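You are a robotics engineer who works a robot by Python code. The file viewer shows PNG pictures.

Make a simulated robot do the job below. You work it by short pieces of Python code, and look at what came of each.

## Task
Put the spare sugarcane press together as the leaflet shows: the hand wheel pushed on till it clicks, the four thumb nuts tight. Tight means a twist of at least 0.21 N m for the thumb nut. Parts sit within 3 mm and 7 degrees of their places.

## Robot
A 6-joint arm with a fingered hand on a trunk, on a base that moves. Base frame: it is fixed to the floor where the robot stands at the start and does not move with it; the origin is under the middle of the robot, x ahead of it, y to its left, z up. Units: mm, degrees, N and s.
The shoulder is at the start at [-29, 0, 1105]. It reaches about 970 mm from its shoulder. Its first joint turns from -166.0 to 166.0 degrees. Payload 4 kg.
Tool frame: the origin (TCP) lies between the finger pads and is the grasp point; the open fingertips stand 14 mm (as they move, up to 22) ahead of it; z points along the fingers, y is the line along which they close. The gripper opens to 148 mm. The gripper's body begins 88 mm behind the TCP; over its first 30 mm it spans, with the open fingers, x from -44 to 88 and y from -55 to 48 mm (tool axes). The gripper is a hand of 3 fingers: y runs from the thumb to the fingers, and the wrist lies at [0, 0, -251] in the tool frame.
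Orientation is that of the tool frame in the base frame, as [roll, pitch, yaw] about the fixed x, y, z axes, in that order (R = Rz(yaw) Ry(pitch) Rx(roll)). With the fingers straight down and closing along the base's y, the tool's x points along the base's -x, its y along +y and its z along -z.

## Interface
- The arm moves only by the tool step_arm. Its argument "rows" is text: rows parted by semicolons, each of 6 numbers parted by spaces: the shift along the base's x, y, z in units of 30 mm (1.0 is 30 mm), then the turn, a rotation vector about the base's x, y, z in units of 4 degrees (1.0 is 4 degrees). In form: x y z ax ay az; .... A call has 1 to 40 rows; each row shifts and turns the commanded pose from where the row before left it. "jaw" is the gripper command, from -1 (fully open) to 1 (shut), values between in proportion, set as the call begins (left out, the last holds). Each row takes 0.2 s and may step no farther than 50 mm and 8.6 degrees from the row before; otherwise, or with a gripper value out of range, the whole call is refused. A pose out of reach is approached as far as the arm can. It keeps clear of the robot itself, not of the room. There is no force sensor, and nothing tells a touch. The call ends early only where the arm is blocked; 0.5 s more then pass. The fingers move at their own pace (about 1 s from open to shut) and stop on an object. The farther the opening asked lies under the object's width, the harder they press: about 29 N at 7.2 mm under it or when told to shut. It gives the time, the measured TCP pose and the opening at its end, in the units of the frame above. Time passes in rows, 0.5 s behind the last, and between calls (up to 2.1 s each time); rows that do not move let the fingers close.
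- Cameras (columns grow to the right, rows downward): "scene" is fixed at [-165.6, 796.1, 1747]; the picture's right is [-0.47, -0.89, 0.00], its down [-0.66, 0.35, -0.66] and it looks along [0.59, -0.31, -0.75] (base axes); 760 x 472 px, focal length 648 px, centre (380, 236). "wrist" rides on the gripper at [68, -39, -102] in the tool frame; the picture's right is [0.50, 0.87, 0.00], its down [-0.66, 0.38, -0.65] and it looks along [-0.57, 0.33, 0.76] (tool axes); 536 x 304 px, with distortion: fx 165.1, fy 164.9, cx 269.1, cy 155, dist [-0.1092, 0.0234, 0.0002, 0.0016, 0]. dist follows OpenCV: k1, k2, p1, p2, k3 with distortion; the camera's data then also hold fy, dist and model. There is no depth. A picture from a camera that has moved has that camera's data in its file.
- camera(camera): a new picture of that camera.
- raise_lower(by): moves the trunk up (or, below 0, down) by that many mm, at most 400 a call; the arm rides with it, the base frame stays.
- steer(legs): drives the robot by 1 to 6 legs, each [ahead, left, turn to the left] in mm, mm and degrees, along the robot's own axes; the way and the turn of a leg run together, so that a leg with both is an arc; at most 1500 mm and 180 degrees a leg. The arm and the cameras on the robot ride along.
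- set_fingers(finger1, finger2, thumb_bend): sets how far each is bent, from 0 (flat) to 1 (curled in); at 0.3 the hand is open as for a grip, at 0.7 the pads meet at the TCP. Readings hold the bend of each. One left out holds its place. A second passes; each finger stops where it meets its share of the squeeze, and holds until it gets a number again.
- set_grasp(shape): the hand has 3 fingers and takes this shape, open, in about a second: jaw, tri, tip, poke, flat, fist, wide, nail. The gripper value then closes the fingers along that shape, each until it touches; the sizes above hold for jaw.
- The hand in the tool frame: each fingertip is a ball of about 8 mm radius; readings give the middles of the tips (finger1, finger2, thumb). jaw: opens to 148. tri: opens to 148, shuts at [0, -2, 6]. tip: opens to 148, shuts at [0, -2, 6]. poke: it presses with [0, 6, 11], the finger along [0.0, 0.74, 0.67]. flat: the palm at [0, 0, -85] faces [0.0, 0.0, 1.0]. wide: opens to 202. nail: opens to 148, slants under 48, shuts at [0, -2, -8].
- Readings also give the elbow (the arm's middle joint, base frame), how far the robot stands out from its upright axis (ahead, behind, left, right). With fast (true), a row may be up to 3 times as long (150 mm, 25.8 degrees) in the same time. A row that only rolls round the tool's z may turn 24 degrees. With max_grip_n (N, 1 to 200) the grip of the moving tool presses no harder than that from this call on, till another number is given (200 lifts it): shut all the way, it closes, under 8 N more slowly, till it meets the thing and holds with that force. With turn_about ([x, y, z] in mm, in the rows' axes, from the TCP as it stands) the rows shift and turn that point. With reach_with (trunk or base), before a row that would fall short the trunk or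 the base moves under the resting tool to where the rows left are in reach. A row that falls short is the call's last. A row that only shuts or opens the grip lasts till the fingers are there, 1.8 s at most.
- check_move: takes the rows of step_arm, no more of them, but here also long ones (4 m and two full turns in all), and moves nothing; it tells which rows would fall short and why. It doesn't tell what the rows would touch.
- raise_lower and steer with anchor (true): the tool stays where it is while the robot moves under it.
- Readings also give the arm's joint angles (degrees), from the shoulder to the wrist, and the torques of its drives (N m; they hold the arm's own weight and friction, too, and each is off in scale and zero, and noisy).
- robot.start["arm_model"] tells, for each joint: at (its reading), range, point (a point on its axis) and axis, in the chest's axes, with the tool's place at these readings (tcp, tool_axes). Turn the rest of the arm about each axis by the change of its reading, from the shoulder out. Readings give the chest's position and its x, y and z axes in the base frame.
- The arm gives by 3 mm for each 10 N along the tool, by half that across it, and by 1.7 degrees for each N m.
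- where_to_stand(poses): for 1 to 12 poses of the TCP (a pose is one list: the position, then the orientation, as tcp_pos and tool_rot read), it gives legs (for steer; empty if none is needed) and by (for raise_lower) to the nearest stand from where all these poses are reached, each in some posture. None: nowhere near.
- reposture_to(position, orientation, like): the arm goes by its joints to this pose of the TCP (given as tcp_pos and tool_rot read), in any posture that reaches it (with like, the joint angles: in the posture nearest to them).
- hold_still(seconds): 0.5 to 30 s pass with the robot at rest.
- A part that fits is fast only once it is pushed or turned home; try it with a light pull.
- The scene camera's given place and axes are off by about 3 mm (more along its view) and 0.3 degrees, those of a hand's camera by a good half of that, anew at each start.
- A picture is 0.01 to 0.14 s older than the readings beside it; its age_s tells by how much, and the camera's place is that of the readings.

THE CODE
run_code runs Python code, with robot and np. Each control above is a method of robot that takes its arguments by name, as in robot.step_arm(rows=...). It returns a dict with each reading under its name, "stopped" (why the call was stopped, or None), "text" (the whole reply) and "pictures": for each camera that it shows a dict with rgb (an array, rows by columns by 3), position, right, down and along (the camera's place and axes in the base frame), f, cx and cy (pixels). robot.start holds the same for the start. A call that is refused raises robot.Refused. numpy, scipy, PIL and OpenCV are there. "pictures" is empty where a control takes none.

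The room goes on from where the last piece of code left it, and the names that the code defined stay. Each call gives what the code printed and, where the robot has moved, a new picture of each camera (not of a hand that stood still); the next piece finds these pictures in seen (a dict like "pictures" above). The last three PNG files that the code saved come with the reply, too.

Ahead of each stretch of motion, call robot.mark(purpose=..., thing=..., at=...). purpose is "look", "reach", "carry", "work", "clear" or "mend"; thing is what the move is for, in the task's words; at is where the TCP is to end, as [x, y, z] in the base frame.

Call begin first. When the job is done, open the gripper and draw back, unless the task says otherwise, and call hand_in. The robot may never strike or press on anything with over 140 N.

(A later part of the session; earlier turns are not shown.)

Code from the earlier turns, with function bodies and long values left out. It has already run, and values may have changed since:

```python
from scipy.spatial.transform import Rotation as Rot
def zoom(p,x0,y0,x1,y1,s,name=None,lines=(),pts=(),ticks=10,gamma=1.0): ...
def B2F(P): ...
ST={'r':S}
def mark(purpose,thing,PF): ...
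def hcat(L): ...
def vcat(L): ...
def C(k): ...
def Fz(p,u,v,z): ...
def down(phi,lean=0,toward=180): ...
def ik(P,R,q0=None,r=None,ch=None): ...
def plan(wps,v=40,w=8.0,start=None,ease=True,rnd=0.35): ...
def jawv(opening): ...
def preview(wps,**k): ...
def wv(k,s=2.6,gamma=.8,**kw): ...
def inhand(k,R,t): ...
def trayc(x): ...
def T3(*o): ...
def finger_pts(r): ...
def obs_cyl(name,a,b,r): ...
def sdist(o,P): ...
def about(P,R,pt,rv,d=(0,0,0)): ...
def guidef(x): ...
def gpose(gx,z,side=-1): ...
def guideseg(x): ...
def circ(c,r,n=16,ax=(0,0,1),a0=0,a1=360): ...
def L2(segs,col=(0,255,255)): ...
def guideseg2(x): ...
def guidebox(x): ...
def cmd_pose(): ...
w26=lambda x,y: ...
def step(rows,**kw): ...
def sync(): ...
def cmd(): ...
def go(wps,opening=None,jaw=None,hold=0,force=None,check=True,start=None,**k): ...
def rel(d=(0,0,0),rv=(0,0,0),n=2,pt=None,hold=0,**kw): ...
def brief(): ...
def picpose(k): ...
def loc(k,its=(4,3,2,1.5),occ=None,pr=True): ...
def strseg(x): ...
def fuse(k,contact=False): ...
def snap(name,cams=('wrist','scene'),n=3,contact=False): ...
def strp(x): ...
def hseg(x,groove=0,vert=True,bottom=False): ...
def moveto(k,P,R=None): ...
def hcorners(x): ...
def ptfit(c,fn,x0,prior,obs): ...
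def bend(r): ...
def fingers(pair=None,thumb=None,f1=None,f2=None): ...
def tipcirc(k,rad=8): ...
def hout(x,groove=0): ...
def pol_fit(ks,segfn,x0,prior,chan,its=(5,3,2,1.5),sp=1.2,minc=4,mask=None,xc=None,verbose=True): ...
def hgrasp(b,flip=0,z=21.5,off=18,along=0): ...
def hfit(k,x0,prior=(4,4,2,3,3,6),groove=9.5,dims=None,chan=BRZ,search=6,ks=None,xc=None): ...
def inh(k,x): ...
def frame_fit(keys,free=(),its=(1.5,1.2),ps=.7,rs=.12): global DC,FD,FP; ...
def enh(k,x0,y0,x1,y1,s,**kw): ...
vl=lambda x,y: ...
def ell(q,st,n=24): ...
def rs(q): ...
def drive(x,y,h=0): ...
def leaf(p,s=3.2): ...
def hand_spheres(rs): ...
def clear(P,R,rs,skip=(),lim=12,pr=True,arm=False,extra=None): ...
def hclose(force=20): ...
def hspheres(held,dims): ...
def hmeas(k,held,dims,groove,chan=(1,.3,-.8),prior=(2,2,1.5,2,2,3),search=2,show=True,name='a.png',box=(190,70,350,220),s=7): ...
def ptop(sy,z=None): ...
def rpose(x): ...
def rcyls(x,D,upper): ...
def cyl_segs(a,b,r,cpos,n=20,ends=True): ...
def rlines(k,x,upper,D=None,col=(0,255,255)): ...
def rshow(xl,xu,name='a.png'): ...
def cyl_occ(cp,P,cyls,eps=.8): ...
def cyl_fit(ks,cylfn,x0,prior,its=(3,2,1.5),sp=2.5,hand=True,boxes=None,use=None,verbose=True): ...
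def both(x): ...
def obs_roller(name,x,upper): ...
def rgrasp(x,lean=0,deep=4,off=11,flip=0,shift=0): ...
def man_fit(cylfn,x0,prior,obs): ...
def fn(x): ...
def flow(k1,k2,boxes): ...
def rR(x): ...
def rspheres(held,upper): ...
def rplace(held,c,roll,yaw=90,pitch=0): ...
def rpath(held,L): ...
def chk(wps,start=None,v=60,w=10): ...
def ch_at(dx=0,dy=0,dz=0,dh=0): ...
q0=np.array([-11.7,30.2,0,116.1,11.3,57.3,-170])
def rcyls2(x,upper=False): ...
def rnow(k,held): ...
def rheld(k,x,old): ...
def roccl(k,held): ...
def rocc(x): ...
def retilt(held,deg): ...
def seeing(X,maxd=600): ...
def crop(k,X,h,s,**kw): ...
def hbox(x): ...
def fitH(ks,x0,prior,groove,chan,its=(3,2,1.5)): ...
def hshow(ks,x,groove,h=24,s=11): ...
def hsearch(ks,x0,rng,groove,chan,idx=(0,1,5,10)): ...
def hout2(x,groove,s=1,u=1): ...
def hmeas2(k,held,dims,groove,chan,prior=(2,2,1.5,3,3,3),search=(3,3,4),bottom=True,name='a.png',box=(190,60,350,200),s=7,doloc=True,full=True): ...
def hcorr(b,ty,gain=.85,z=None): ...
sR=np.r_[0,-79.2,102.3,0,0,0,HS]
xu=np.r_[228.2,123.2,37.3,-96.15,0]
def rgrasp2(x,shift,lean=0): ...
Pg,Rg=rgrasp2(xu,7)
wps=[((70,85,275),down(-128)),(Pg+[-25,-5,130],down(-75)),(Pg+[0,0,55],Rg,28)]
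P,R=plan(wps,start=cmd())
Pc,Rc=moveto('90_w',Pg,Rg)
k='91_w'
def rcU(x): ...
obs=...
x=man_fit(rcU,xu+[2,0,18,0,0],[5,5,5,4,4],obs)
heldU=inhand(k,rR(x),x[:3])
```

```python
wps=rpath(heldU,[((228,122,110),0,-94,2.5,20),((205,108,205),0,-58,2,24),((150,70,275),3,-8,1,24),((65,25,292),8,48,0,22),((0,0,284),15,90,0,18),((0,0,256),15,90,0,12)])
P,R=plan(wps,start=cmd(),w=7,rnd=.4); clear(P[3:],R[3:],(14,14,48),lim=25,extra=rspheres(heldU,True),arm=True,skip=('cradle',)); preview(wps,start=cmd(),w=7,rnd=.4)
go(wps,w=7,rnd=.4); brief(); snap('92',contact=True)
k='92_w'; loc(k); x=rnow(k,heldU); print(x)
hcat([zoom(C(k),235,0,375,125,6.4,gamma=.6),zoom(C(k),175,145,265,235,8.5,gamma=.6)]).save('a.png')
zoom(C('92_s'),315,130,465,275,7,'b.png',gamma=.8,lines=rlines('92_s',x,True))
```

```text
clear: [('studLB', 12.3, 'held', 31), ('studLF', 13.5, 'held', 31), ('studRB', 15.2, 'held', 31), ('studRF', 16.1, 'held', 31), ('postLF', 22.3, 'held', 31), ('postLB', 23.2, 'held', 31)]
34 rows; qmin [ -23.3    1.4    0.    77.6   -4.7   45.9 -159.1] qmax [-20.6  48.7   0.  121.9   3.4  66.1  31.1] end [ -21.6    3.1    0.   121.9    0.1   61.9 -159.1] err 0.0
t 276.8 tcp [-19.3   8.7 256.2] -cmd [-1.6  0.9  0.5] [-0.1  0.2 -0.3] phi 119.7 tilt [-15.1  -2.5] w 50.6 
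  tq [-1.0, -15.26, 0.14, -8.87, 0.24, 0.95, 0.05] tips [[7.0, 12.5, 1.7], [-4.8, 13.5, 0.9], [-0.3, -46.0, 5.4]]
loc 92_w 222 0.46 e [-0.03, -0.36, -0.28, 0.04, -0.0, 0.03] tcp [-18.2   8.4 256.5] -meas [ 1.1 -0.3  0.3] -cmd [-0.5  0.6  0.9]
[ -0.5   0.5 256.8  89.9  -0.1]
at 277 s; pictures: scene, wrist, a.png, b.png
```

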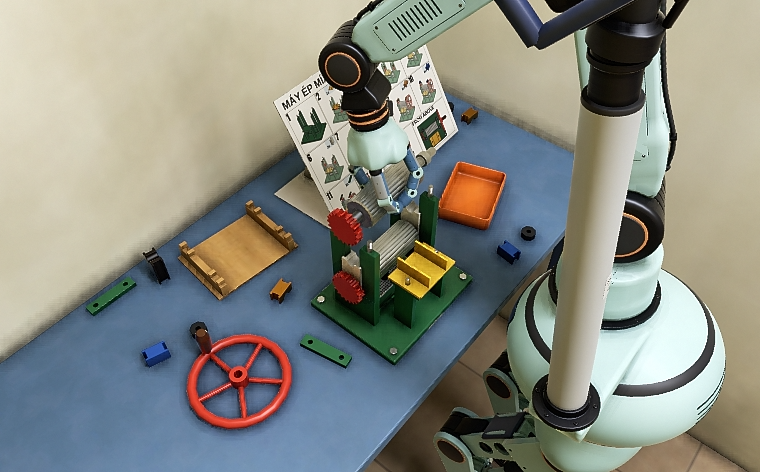

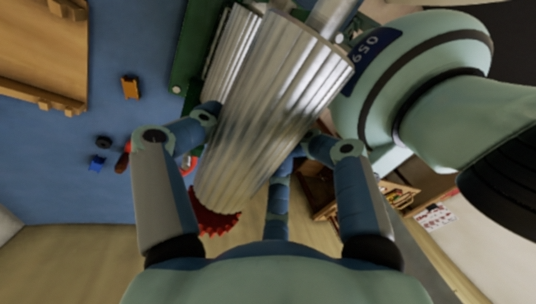

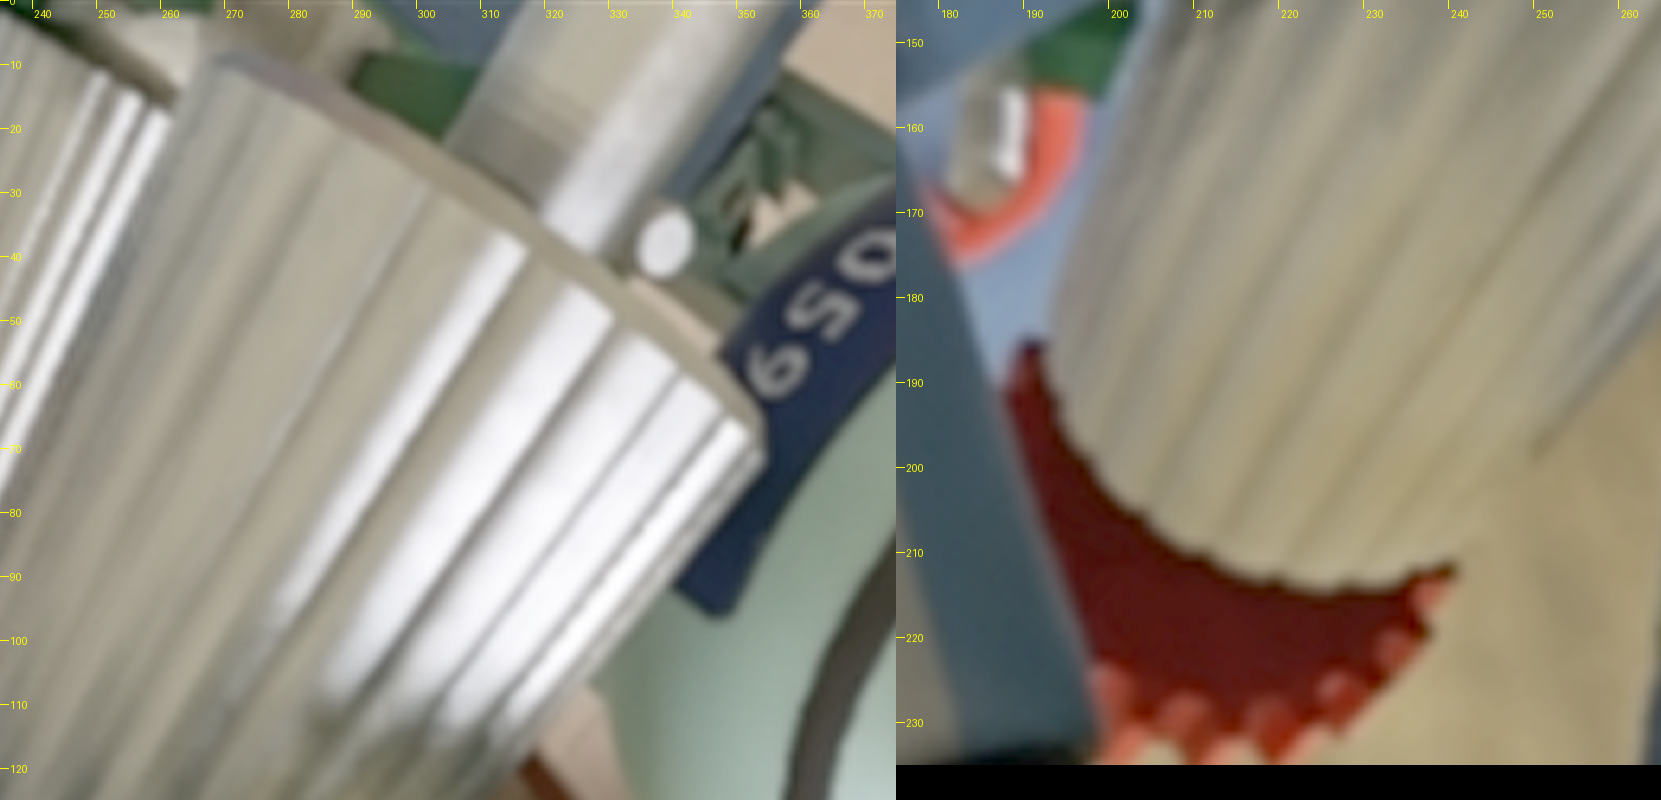

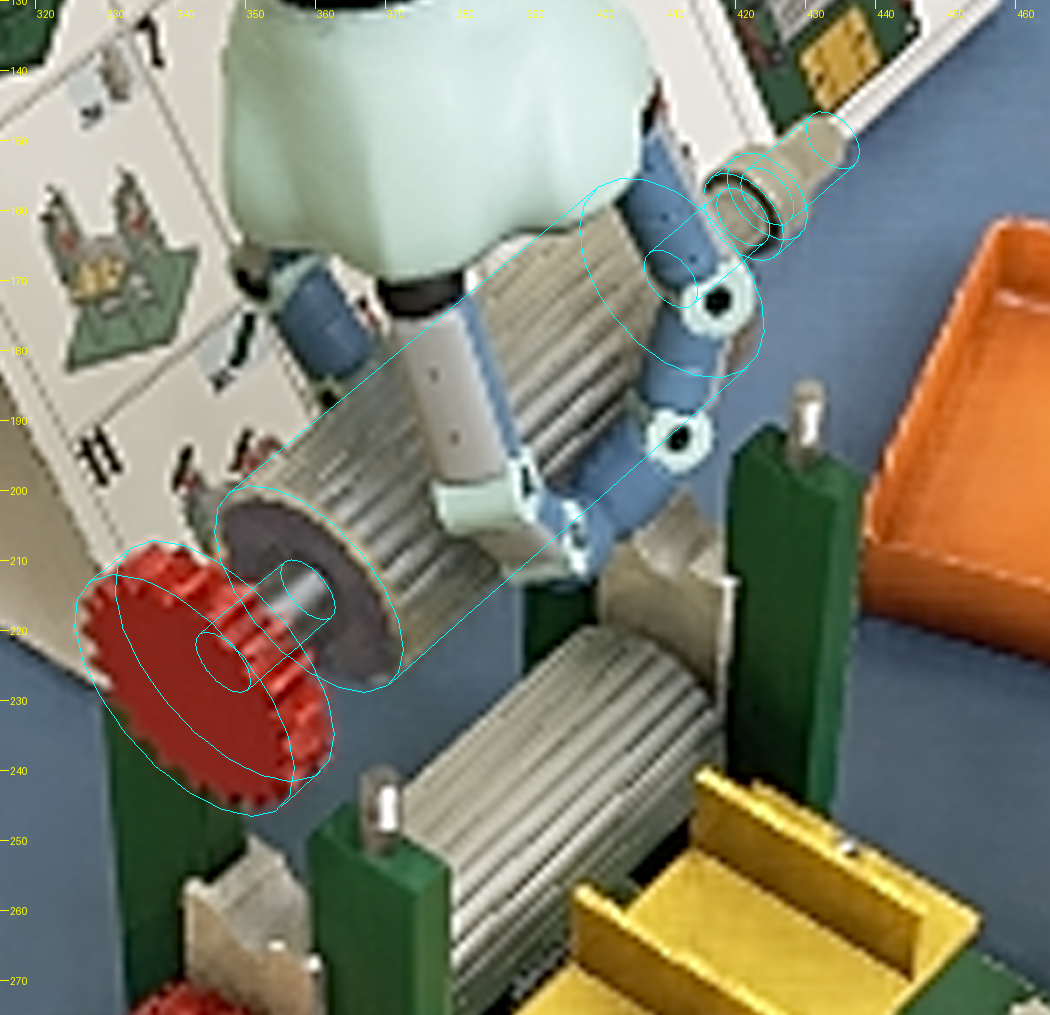

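```python
heldU=retilt(heldU,-0.8); x=rnow(k,heldU); print(x)
wps=[moveto(k,*w[:2])+(w[2],) for w in rpath(heldU,[((0,-0.2,235),15,90,0,10),((0,-0.2,172),15,90,0,14)])]
go(wps,w=2.5,rnd=.2); brief(); snap('93',contact=True)
k='93_w'; x=rnow(k,heldU); print(x)
wv(k,name='a.png',gamma=.6,lines=rlines(k,x,True)+L2(hseg(sR,8.5),(255,0,255)))
zoom(C('93_s'),315,165,465,315,7,'b.png',gamma=.8,lines=rlines('93_s',x,True))
```

```text
[ -0.5   0.5 256.8  89.6   0.6]
t 279.0 tcp [-17.9   7.  170.7] -cmd [-0.6  0.   0. ] [-0.   0.3 -0.2] phi 120.2 tilt [-15.   -3.1] w 50.4 
  tq [-1.86, -17.33, 0.21, -7.4, 0.16, 1.03, 0.1] tips [[7.0, 12.5, 1.7], [-4.8, 13.5, 0.9], [0.0, -45.3, 5.5]]
[ -0.8   0.2 170.9  89.9   0.1]
at 279 s; pictures: scene, wrist, a.png, b.png
```

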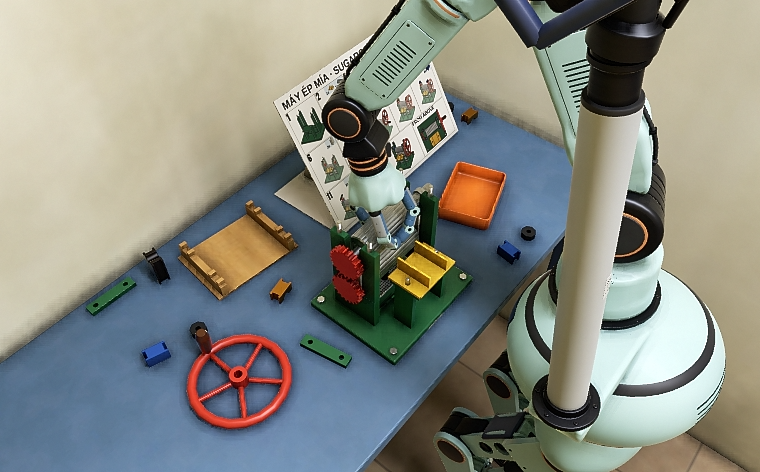

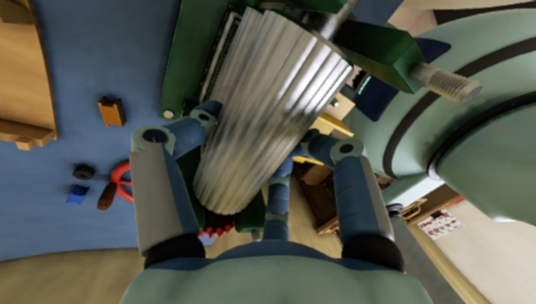

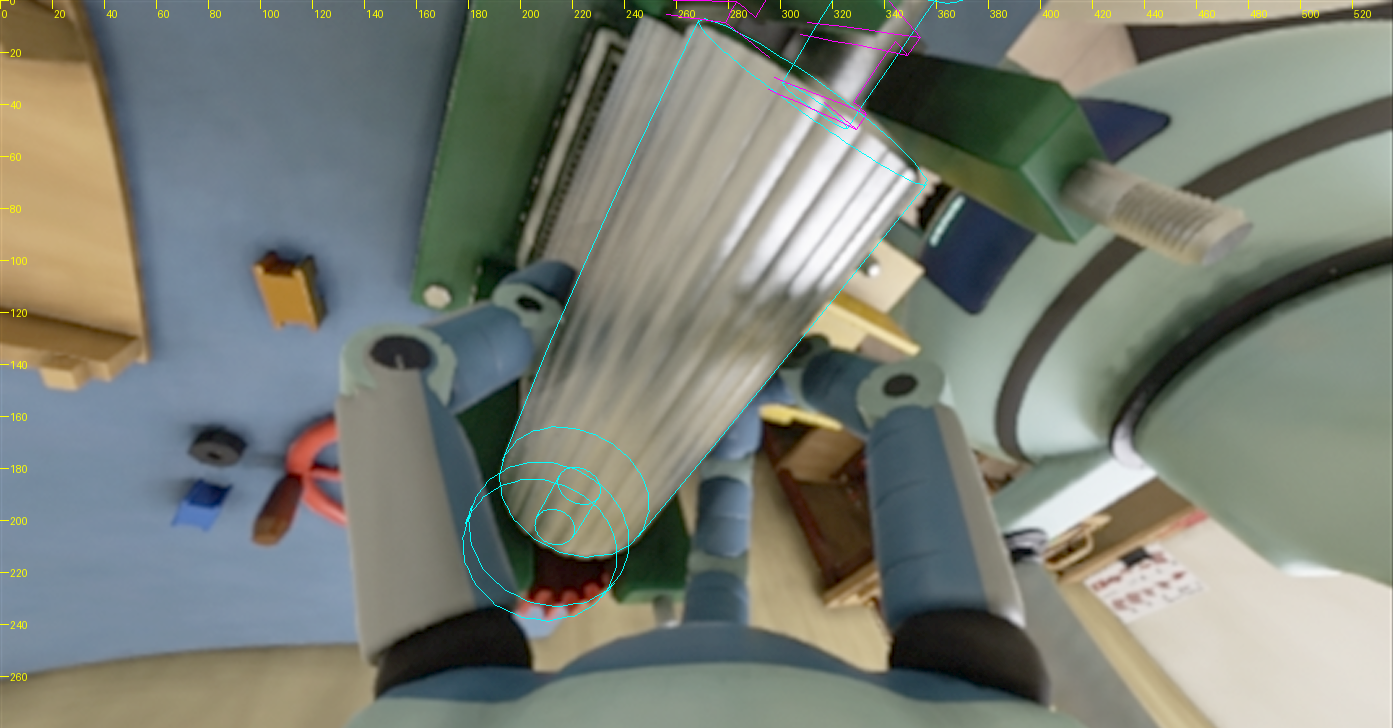

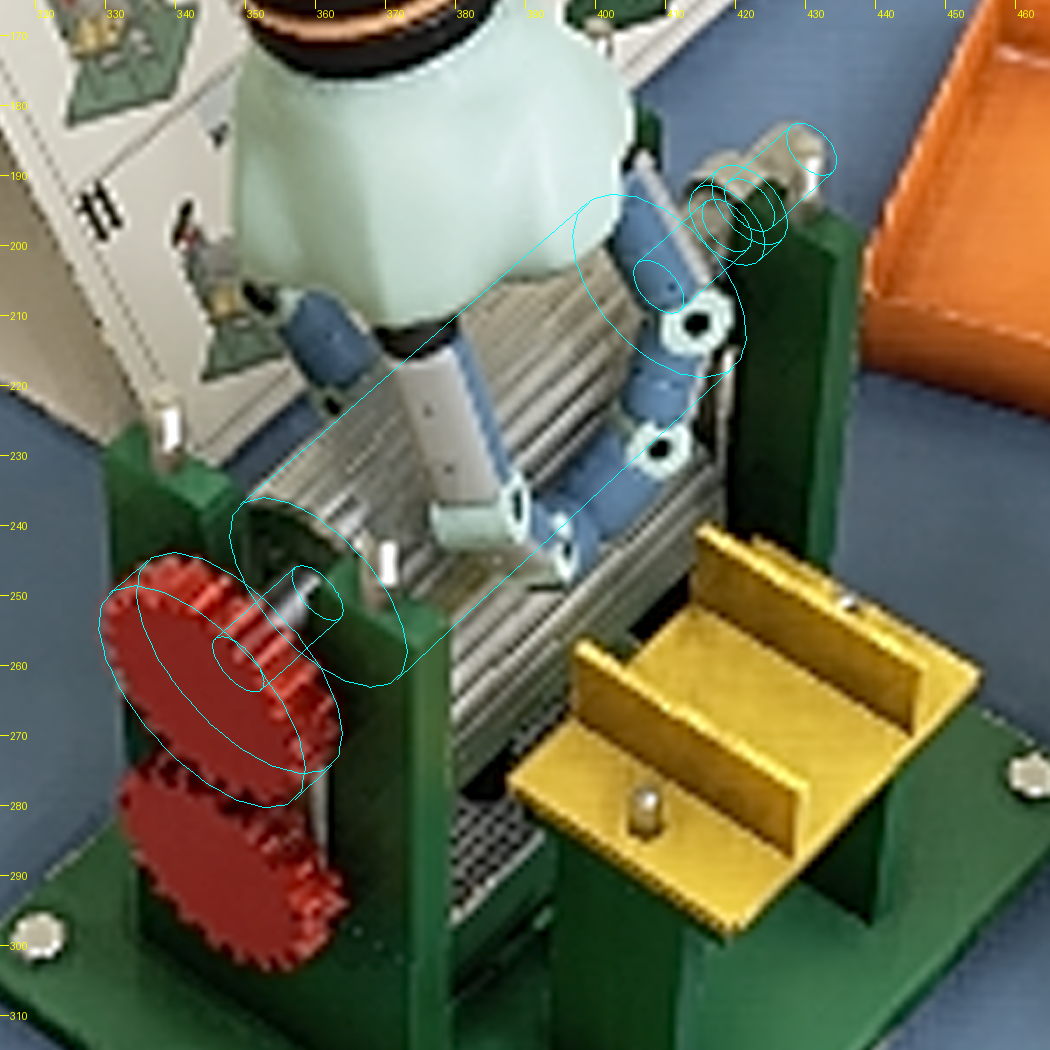

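```python
rel((0.3,0,-7),n=2); brief()
rel((0,0,-6),n=2); brief()
snap('94',contact=True)
xU=np.array([0,0,160,90,0.]); print(rnow('94_w',heldU))
wv('94_w',name='a.png',gamma=.6,lines=rlines('94_w',xU,True))
hcat([zoom(C('94_s'),320,235,390,315,9,gamma=.8),zoom(C('94_s'),320,235,390,315,9,gamma=.8,lines=rlines('94_s',xU,True))]).save('b.png')
```

```text
t 279.8 tcp [-17.2   5.9 164.2] -cmd [-0.2 -1.   0.5] [-0.   0.3 -0.2] phi 120.2 tilt [-15.   -3.1] w 50.4 
  tq [-1.4, -17.22, 0.28, -6.68, 0.05, 0.89, 0.1] tips [[7.0, 12.5, 1.7], [-4.8, 13.5, 0.9], [0.0, -45.3, 5.5]]
t 280.5 tcp [-17.8   7.  159.2] -cmd [-0.8  0.   1.5] [-0.1  0.2 -0.4] phi 120.0 tilt [-14.9  -3.2] w 50.3 
  tq [-1.46, -16.37, 0.19, -6.36, 0.02, 0.55, 0.03] tips [[7.0, 12.5, 1.7], [-4.8, 13.5, 0.9], [0.0, -45.3, 5.5]]
[  0.3  -0.1 160.1  89.8   0. ]
at 280 s; pictures: scene, wrist, a.png, b.png
```

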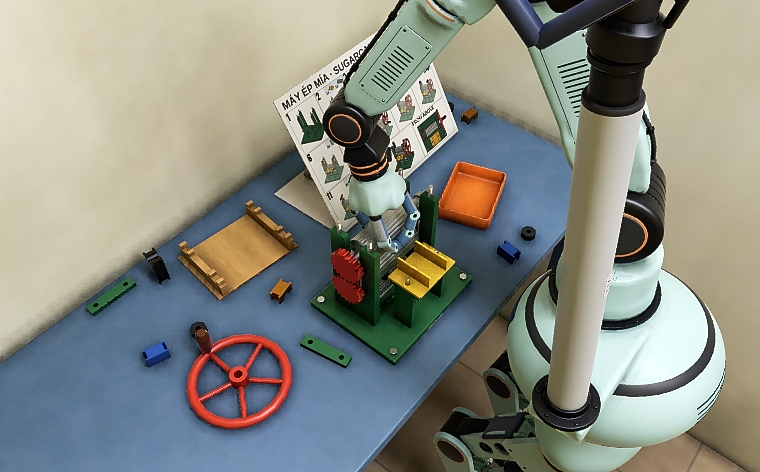

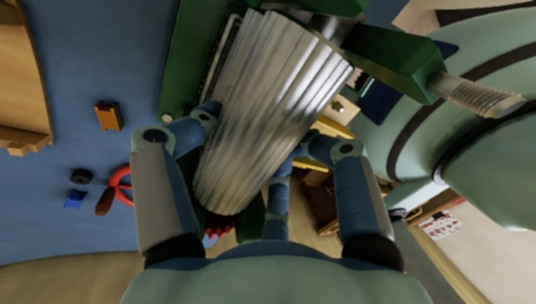

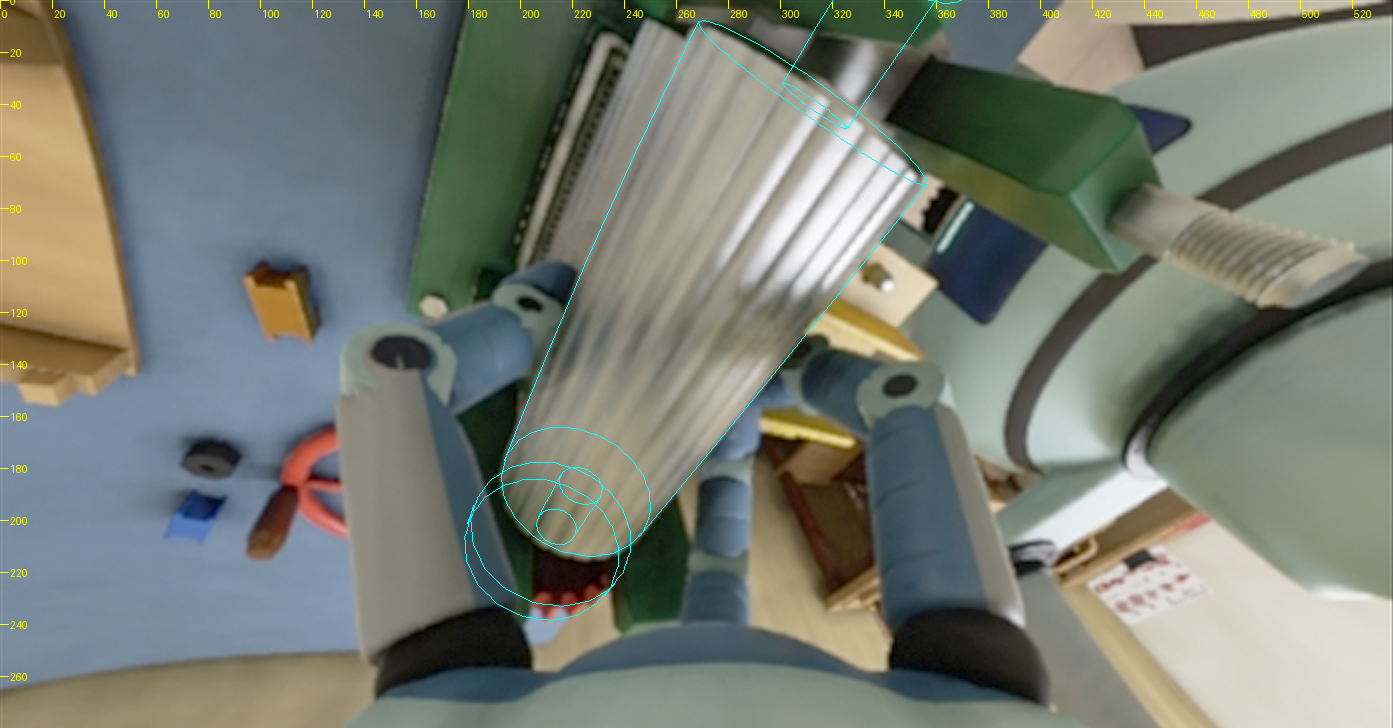

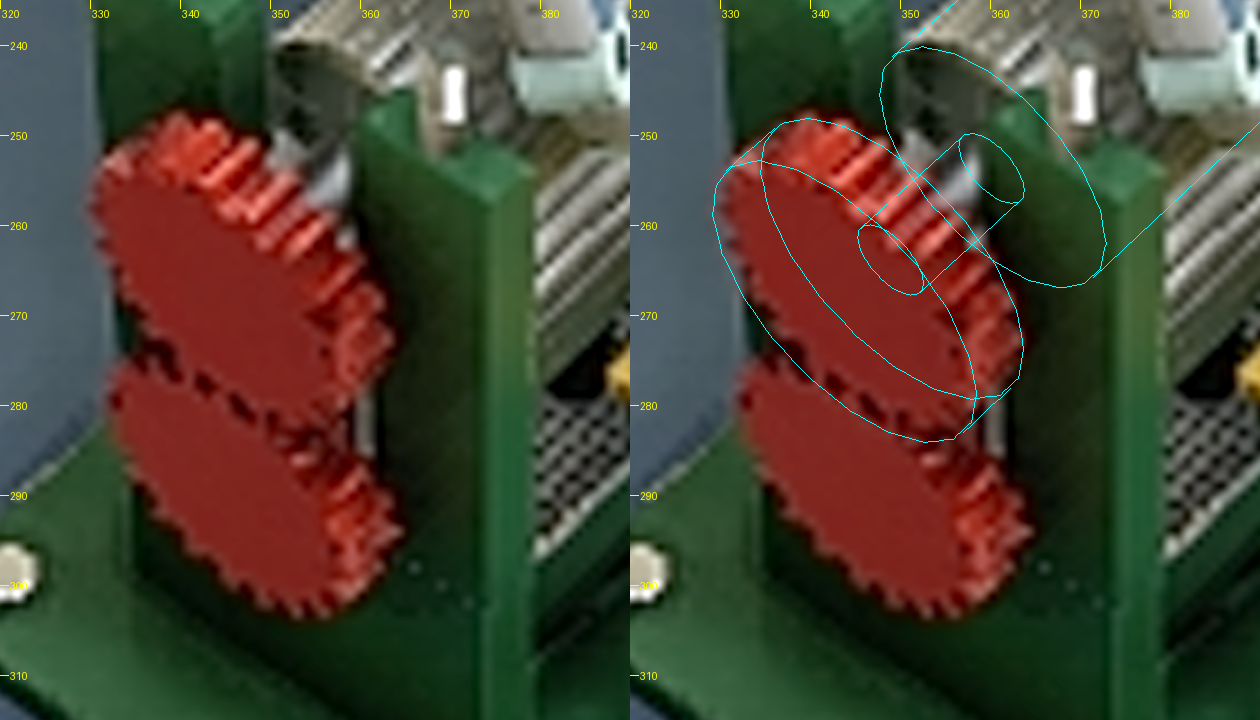

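```python
obs_roller('rU',xU,True)
P0,R0=cmd(); Pv,Rv=picpose('94_w'); u=-Rv[:,2].copy(); u[1]=0; u/=np.linalg.norm(u); v=Rv[:,1].copy(); v[1]=0; v/=np.linalg.norm(v)
wps=[(P0+10*u+3.5*v+[0,0,1.5],R0,7),(P0+40*u+7*v+[0,0,3],R0,16),(np.array([10,15,275.]),down(112,5,0),30)]
P,R=plan(wps,start=cmd(),rnd=.15); clear(P+(Pv-P0)*[1,1,.5],R,(30,30,66),lim=12,arm=True)
mark('clear','upper roller',wps[-1][0])
fingers(pair=30,thumb=66); brief()
go(wps,rnd=.15); brief(); snap('95'); loc('95_w')
wv('95_w',name='a.png',gamma=.7,lines=rlines('95_w',xU,True))
zoom(C('95_s'),175,310,305,440,8,'b.png',gamma=.8)
print(seeing((62,312,20),700)[:14])
```

```text
clear: [('rU0', -5.5, 'f1d', 0), ('gwR', 3.0, 'f1d', 0), ('gwL', 3.7, 'f2d', 0), ('postLF', 7.5, 'f2p', 2), ('studLF', 9.9, 'f2p', 4)]
t 281.7 tcp [-18.8   5.9 158. ] -cmd [-1.8 -1.1  0.3] [-0.1 -0.3 -0.1] phi 120.2 tilt [-14.4  -3.2] w 73.3 
  tq [-1.12, -13.01, 0.17, -4.4, 0.11, 0.26, 0.06] tips [[23.8, 17.7, 1.4], [-23.9, 17.9, 2.5], [-0.2, -68.3, 5.7]]
t 284.0 tcp [  8.9  16.2 272.5] -cmd [-1.1  1.2 -2.5] [-0.1 -0.1  0.1] phi 112.0 tilt [-4.9 -0.1] w 71.8 
  tq [-0.47, -9.02, 0.19, -6.61, 0.15, 0.16, 0.02] tips [[26.0, 15.6, 6.0], [-26.5, 15.1, 6.2], [-0.1, -66.6, 6.0]]
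loc 95_w 502 0.42 e [0.9, -0.17, -0.41, -0.23, -0.07, -0.01] tcp [  9.5  15.4 273.2] -meas [ 0.6 -0.8  0.7] -cmd [-0.5  0.4 -1.8]
[(305, '34_w', [13.0, 142.0]), (326, '35_w', [102.0, 217.0]), (327, '36_w', [97.0, 215.0]), (335, '33_w', [123.0, 226.0]), (335, '37_w', [110.0, 200.0]), (347, '32_w', [141.0, 203.0]), (378, '15_w', [36.0, 88.0]), (427, '45_w', [328.0, 147.0]), (433, '43_w', [331.0, 145.0]), (433, '44_w', [326.0, 144.0]), (449, '8_w', [105.0, 70.0]), (456, '73_w', [314.0, 108.0]), (488, '75_w', [142.0, 150.0]), (511, '95_w', [208.0, 161.0])]
at 284 s; pictures: scene, wrist, a.png, b.png
```

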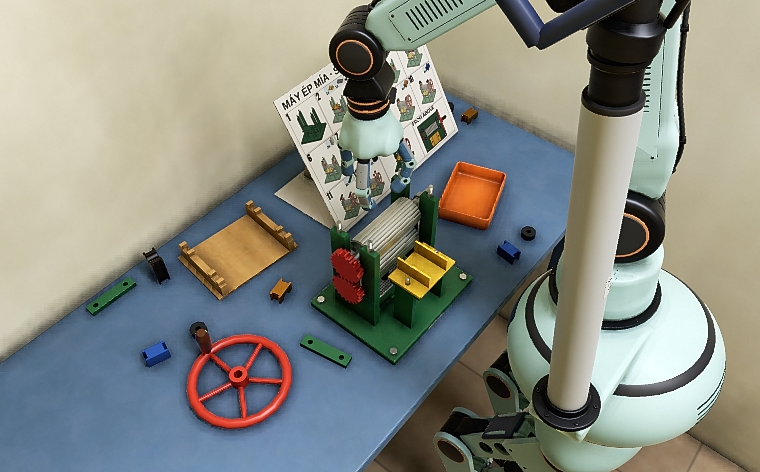

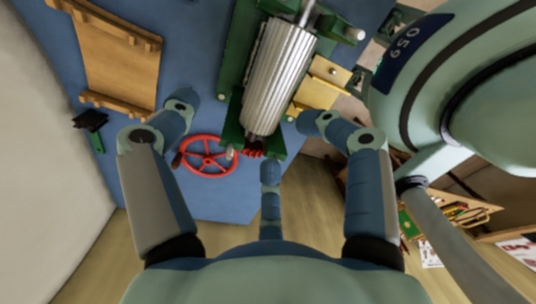

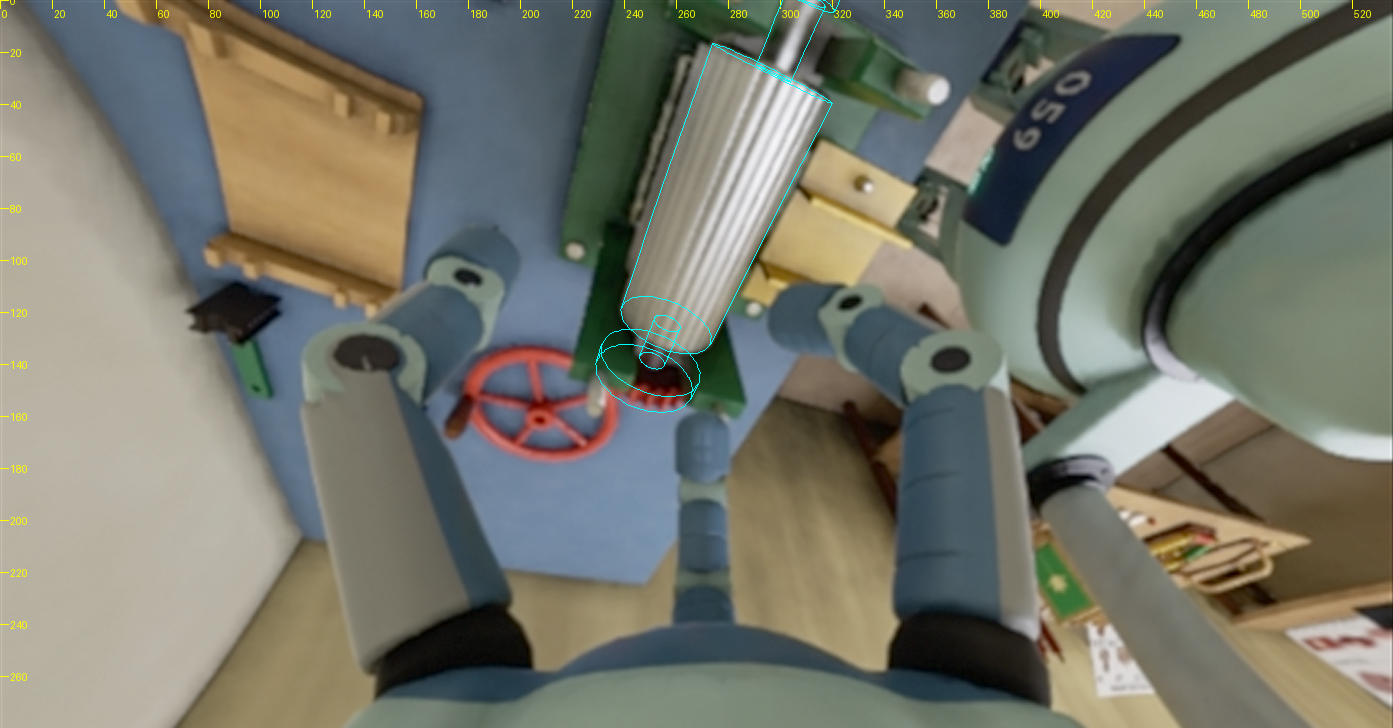

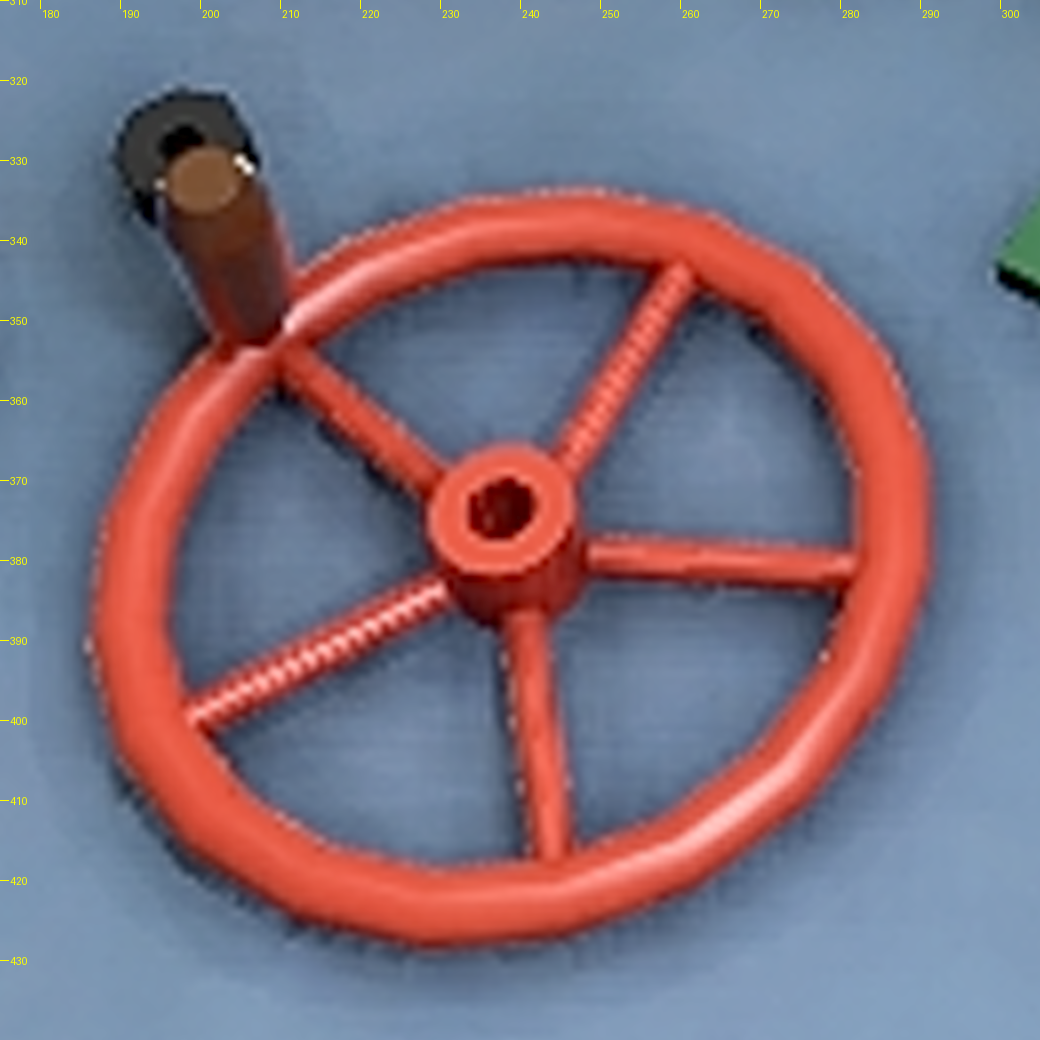

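```python
W0=(62,312,20)
vcat([hcat([crop('95_w',W0,40,7.5),crop('45_w',W0,45,6.67)]),hcat([crop('15_w',W0,60,5),crop('32_w',W0,60,5)])]).save('a.png')
for k in('50_w','80_w','81_w','55_w','56_w','57_w','58_w'): print(k,B2F(C(k)['position']))
```

```text
50_w [ 326.9 -217.1  147.9]
80_w [  88.  -196.4  187.5]
81_w [  88.6 -192.   167.4]
55_w [ 109.7 -150.1  154.6]
56_w [ 108.2 -148.9  123.9]
57_w [  90.6 -125.2  142.1]
58_w [  97.7 -119.7  124.5]
at 284 s; pictures: a.png
```

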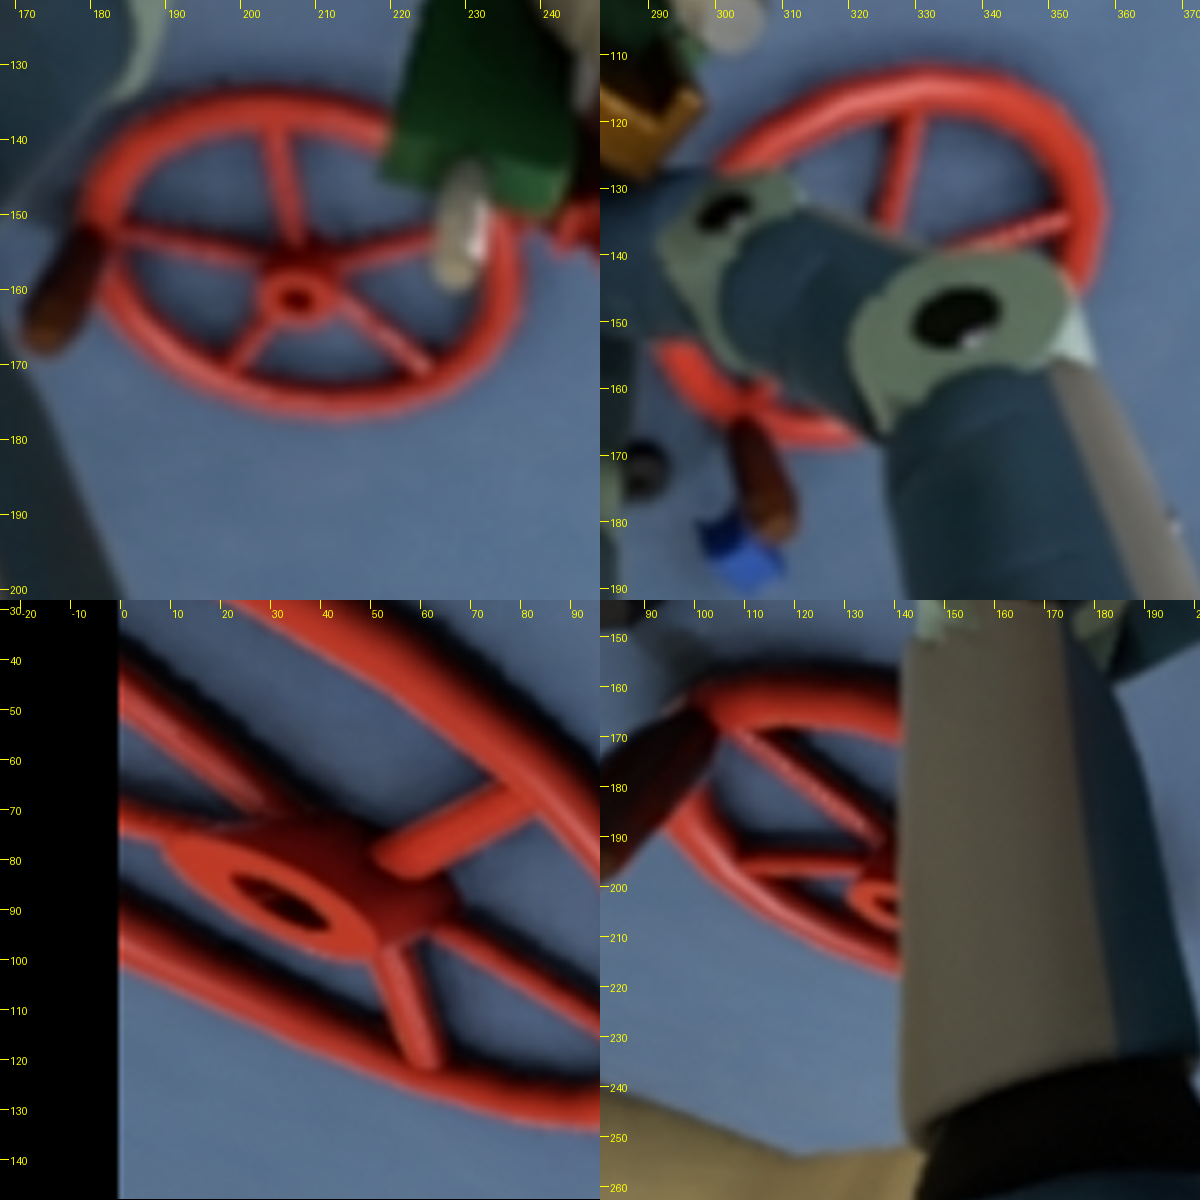

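```python
S='95_s'
print('hub top',T3((S,237.6,373.6),('95_w',207.5,161.3),('15_w',32,88.5)))
print('handle top',T3((S,200.3,332.3),('95_w',174,166.5),('45_w',308.5,181)))
for n,uv in dict(a=(261,343),b=(282,381.5),c=(244,417.5),d=(198,400),e=(210,354.5)).items(): print(n,Fz(C(S),*uv,8))
for uv in[(228.2,374),(247,374),(237.6,365.6),(237.6,381.8),(233.3,374),(242,374)]: print(Fz(C(S),*uv,30))
for uv in[(186,388),(195.5,388),(291.5,372),(282,372),(240,333.5),(240,342.5),(232,428.5),(232,418.5)]: print('rim',Fz(C(S),*uv,8))
hcat([leaf(C('80_w'),2.4).crop((0,250,1056,744))]).save('a.png')
vcat([leaf(C('55_w'),2.4).crop((0,300,1056,744)),leaf(C('74_w'),2.4).crop((0,0,1056,500))]).save('b.png')
```

```text
hub top (array([ 63.1, 309.2,  24. ]), array([ 0. , -0.1, -0.1,  0.4,  1.5, -0.2]))
handle top (array([144.9, 308.2,  67.6]), array([ 0.4, -0.1, -0.7, -0.2,  0.7, -0.3]))
a [ 85.1 237.8   8. ]
b [  3.1 267.3   8. ]
c [  4.2 352.2   8. ]
d [ 85.2 379.7   8. ]
e [136.1 310.4   8. ]
[ 71.1 321.5  30. ]
[ 47.2 301.6  30. ]
[ 70.9 300.9  30. ]
[ 48.4 321.3  30. ]
[ 64.6 316.1  30. ]
[ 53.5 306.9  30. ]
rim [117.6 378.3   8. ]
rim [105.4 368.1   8. ]
rim [  3.5 244.3   8. ]
rim [ 15.9 254.7   8. ]
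rim [128.1 248.1   8. ]
rim [114.3 260.7   8. ]
rim [  4.9 377.3   8. ]
rim [ 17.8 365.8   8. ]
code10:5: RuntimeWarning: overflow encountered in cast
  uv=proj(p,F2B(P)).reshape(a.shape+(2,)).astype(np.float32)
at 284 s; pictures: a.png, b.png
```

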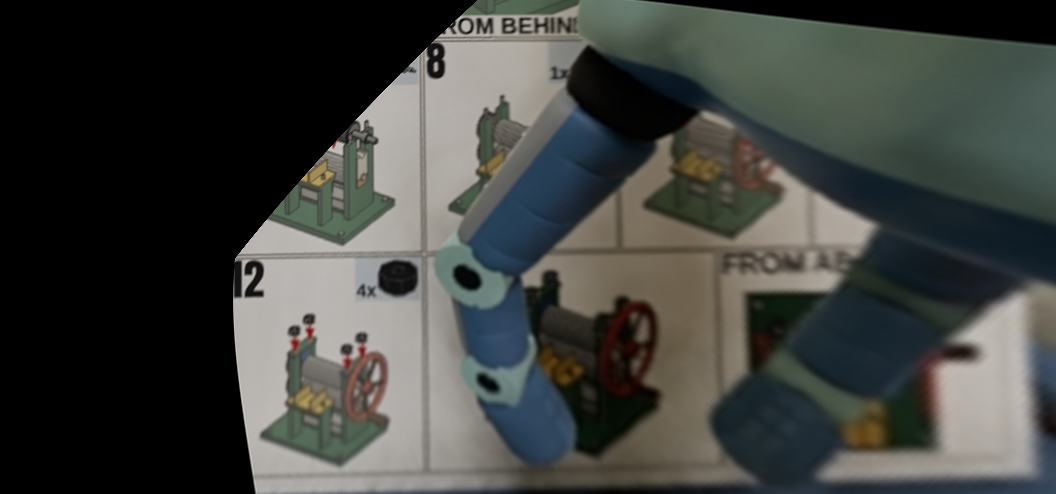

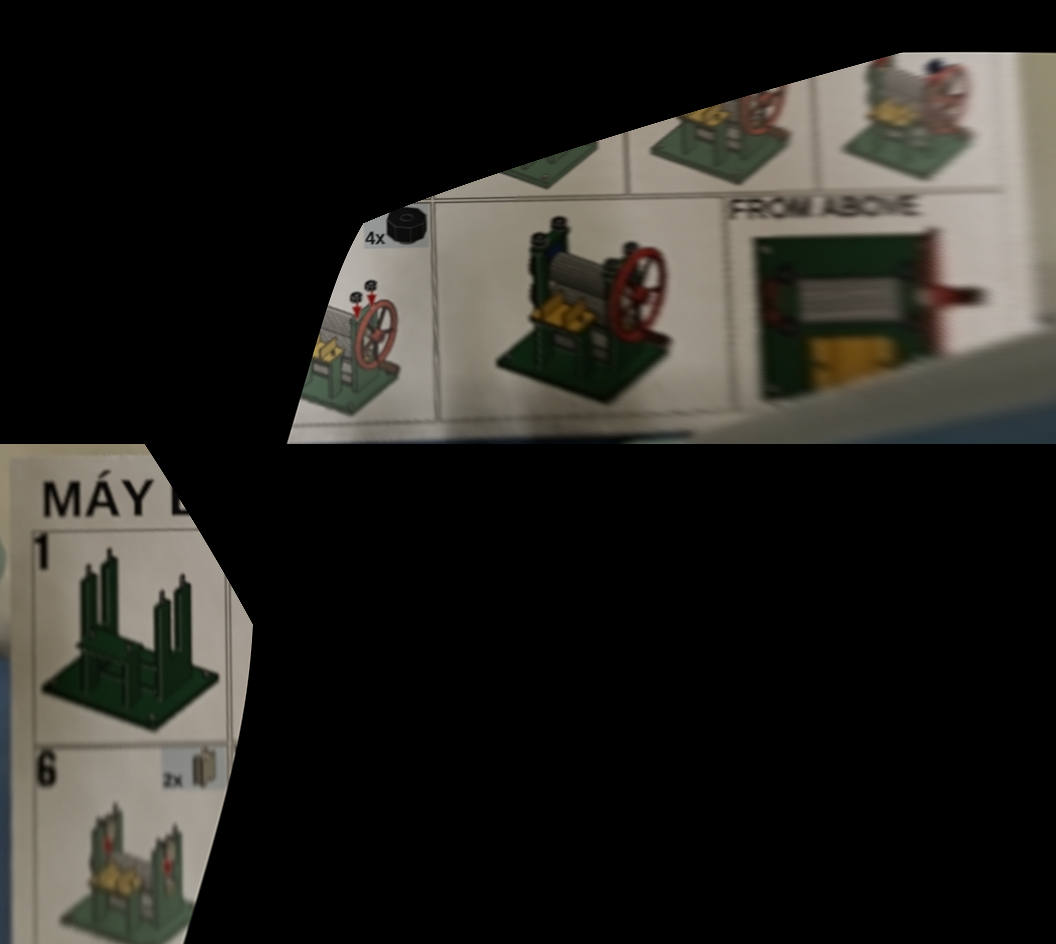

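```python
Rw=np.array([[1,0,0],[0,0,1],[0,-1,0.]])   # tool x=+X, y=-Z, z=+Y
print(np.linalg.det(Rw))
Rpick=down(-61); Ppick=np.array([74,309.5,21.5])
q=np.array(ST['r']['joint angles'])
for dy in(0,-60,-100,-130,-160):
    ch=ch_at(0,dy); qp,e=ik(Ppick,Rpick,np.array([-50,45,0,80,-5,50,50.]),ch=ch); out=[qp]
    for y in(-175,-124):
        q=qp.copy(); P,R=plan([((70,100,330),Rpick),((20,-200,300),Rot.from_rotvec([np.radians(50),0,0]).as_matrix()@down(-110)),((0,y,149),Rw)],start=(Ppick,Rpick)); Q=[]
        for p,r in zip(P,R): q,e=ik(p,r,q,ch=ch); Q.append(q)
        out.append(q)
    print(dy,*out,round(e,1))
```

```text
1.0
0 [-46.8  50.9   0.   84.9 -10.   38.8  55.3] [ 42.   56.5   0.  107.7  49.  100.5   3.3] [ 36.9  54.8   0.  114.1  53.5  96.6   0.3] 0.0
-60 [-50.6  56.9   0.   71.8  -9.2  46.1  57.6] [ 36.   54.5   0.  115.2  54.4  96.   -0.2] [ 30.   53.4   0.  120.4  60.   93.1  -3.3] 0.0
-100 [-52.8  62.    0.   60.9  -8.7  52.1  58.8] [ 31.4  53.6   0.  119.3  58.7  93.6  -2.6] [ 24.8  52.9   0.  123.7  65.1  91.4  -5.5] 0.0
-130 [-54.3  66.9   0.   50.6  -8.3  57.7  59.4] [ 27.6  53.1   0.  122.1  62.4  92.2  -4.3] [ 20.6  52.6   0.  125.8  69.4  90.6  -7.1] 0.0
-160 [-55.8  73.8   0.   36.2  -7.8  65.3  59.6] [ 23.6  52.8   0.  124.4  66.4  91.1  -6. ] [ 16.1  52.4   0.  127.5  73.8  90.   -8.4] 0.0
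at 284 s; pictures: none, as the robot has not moved
```

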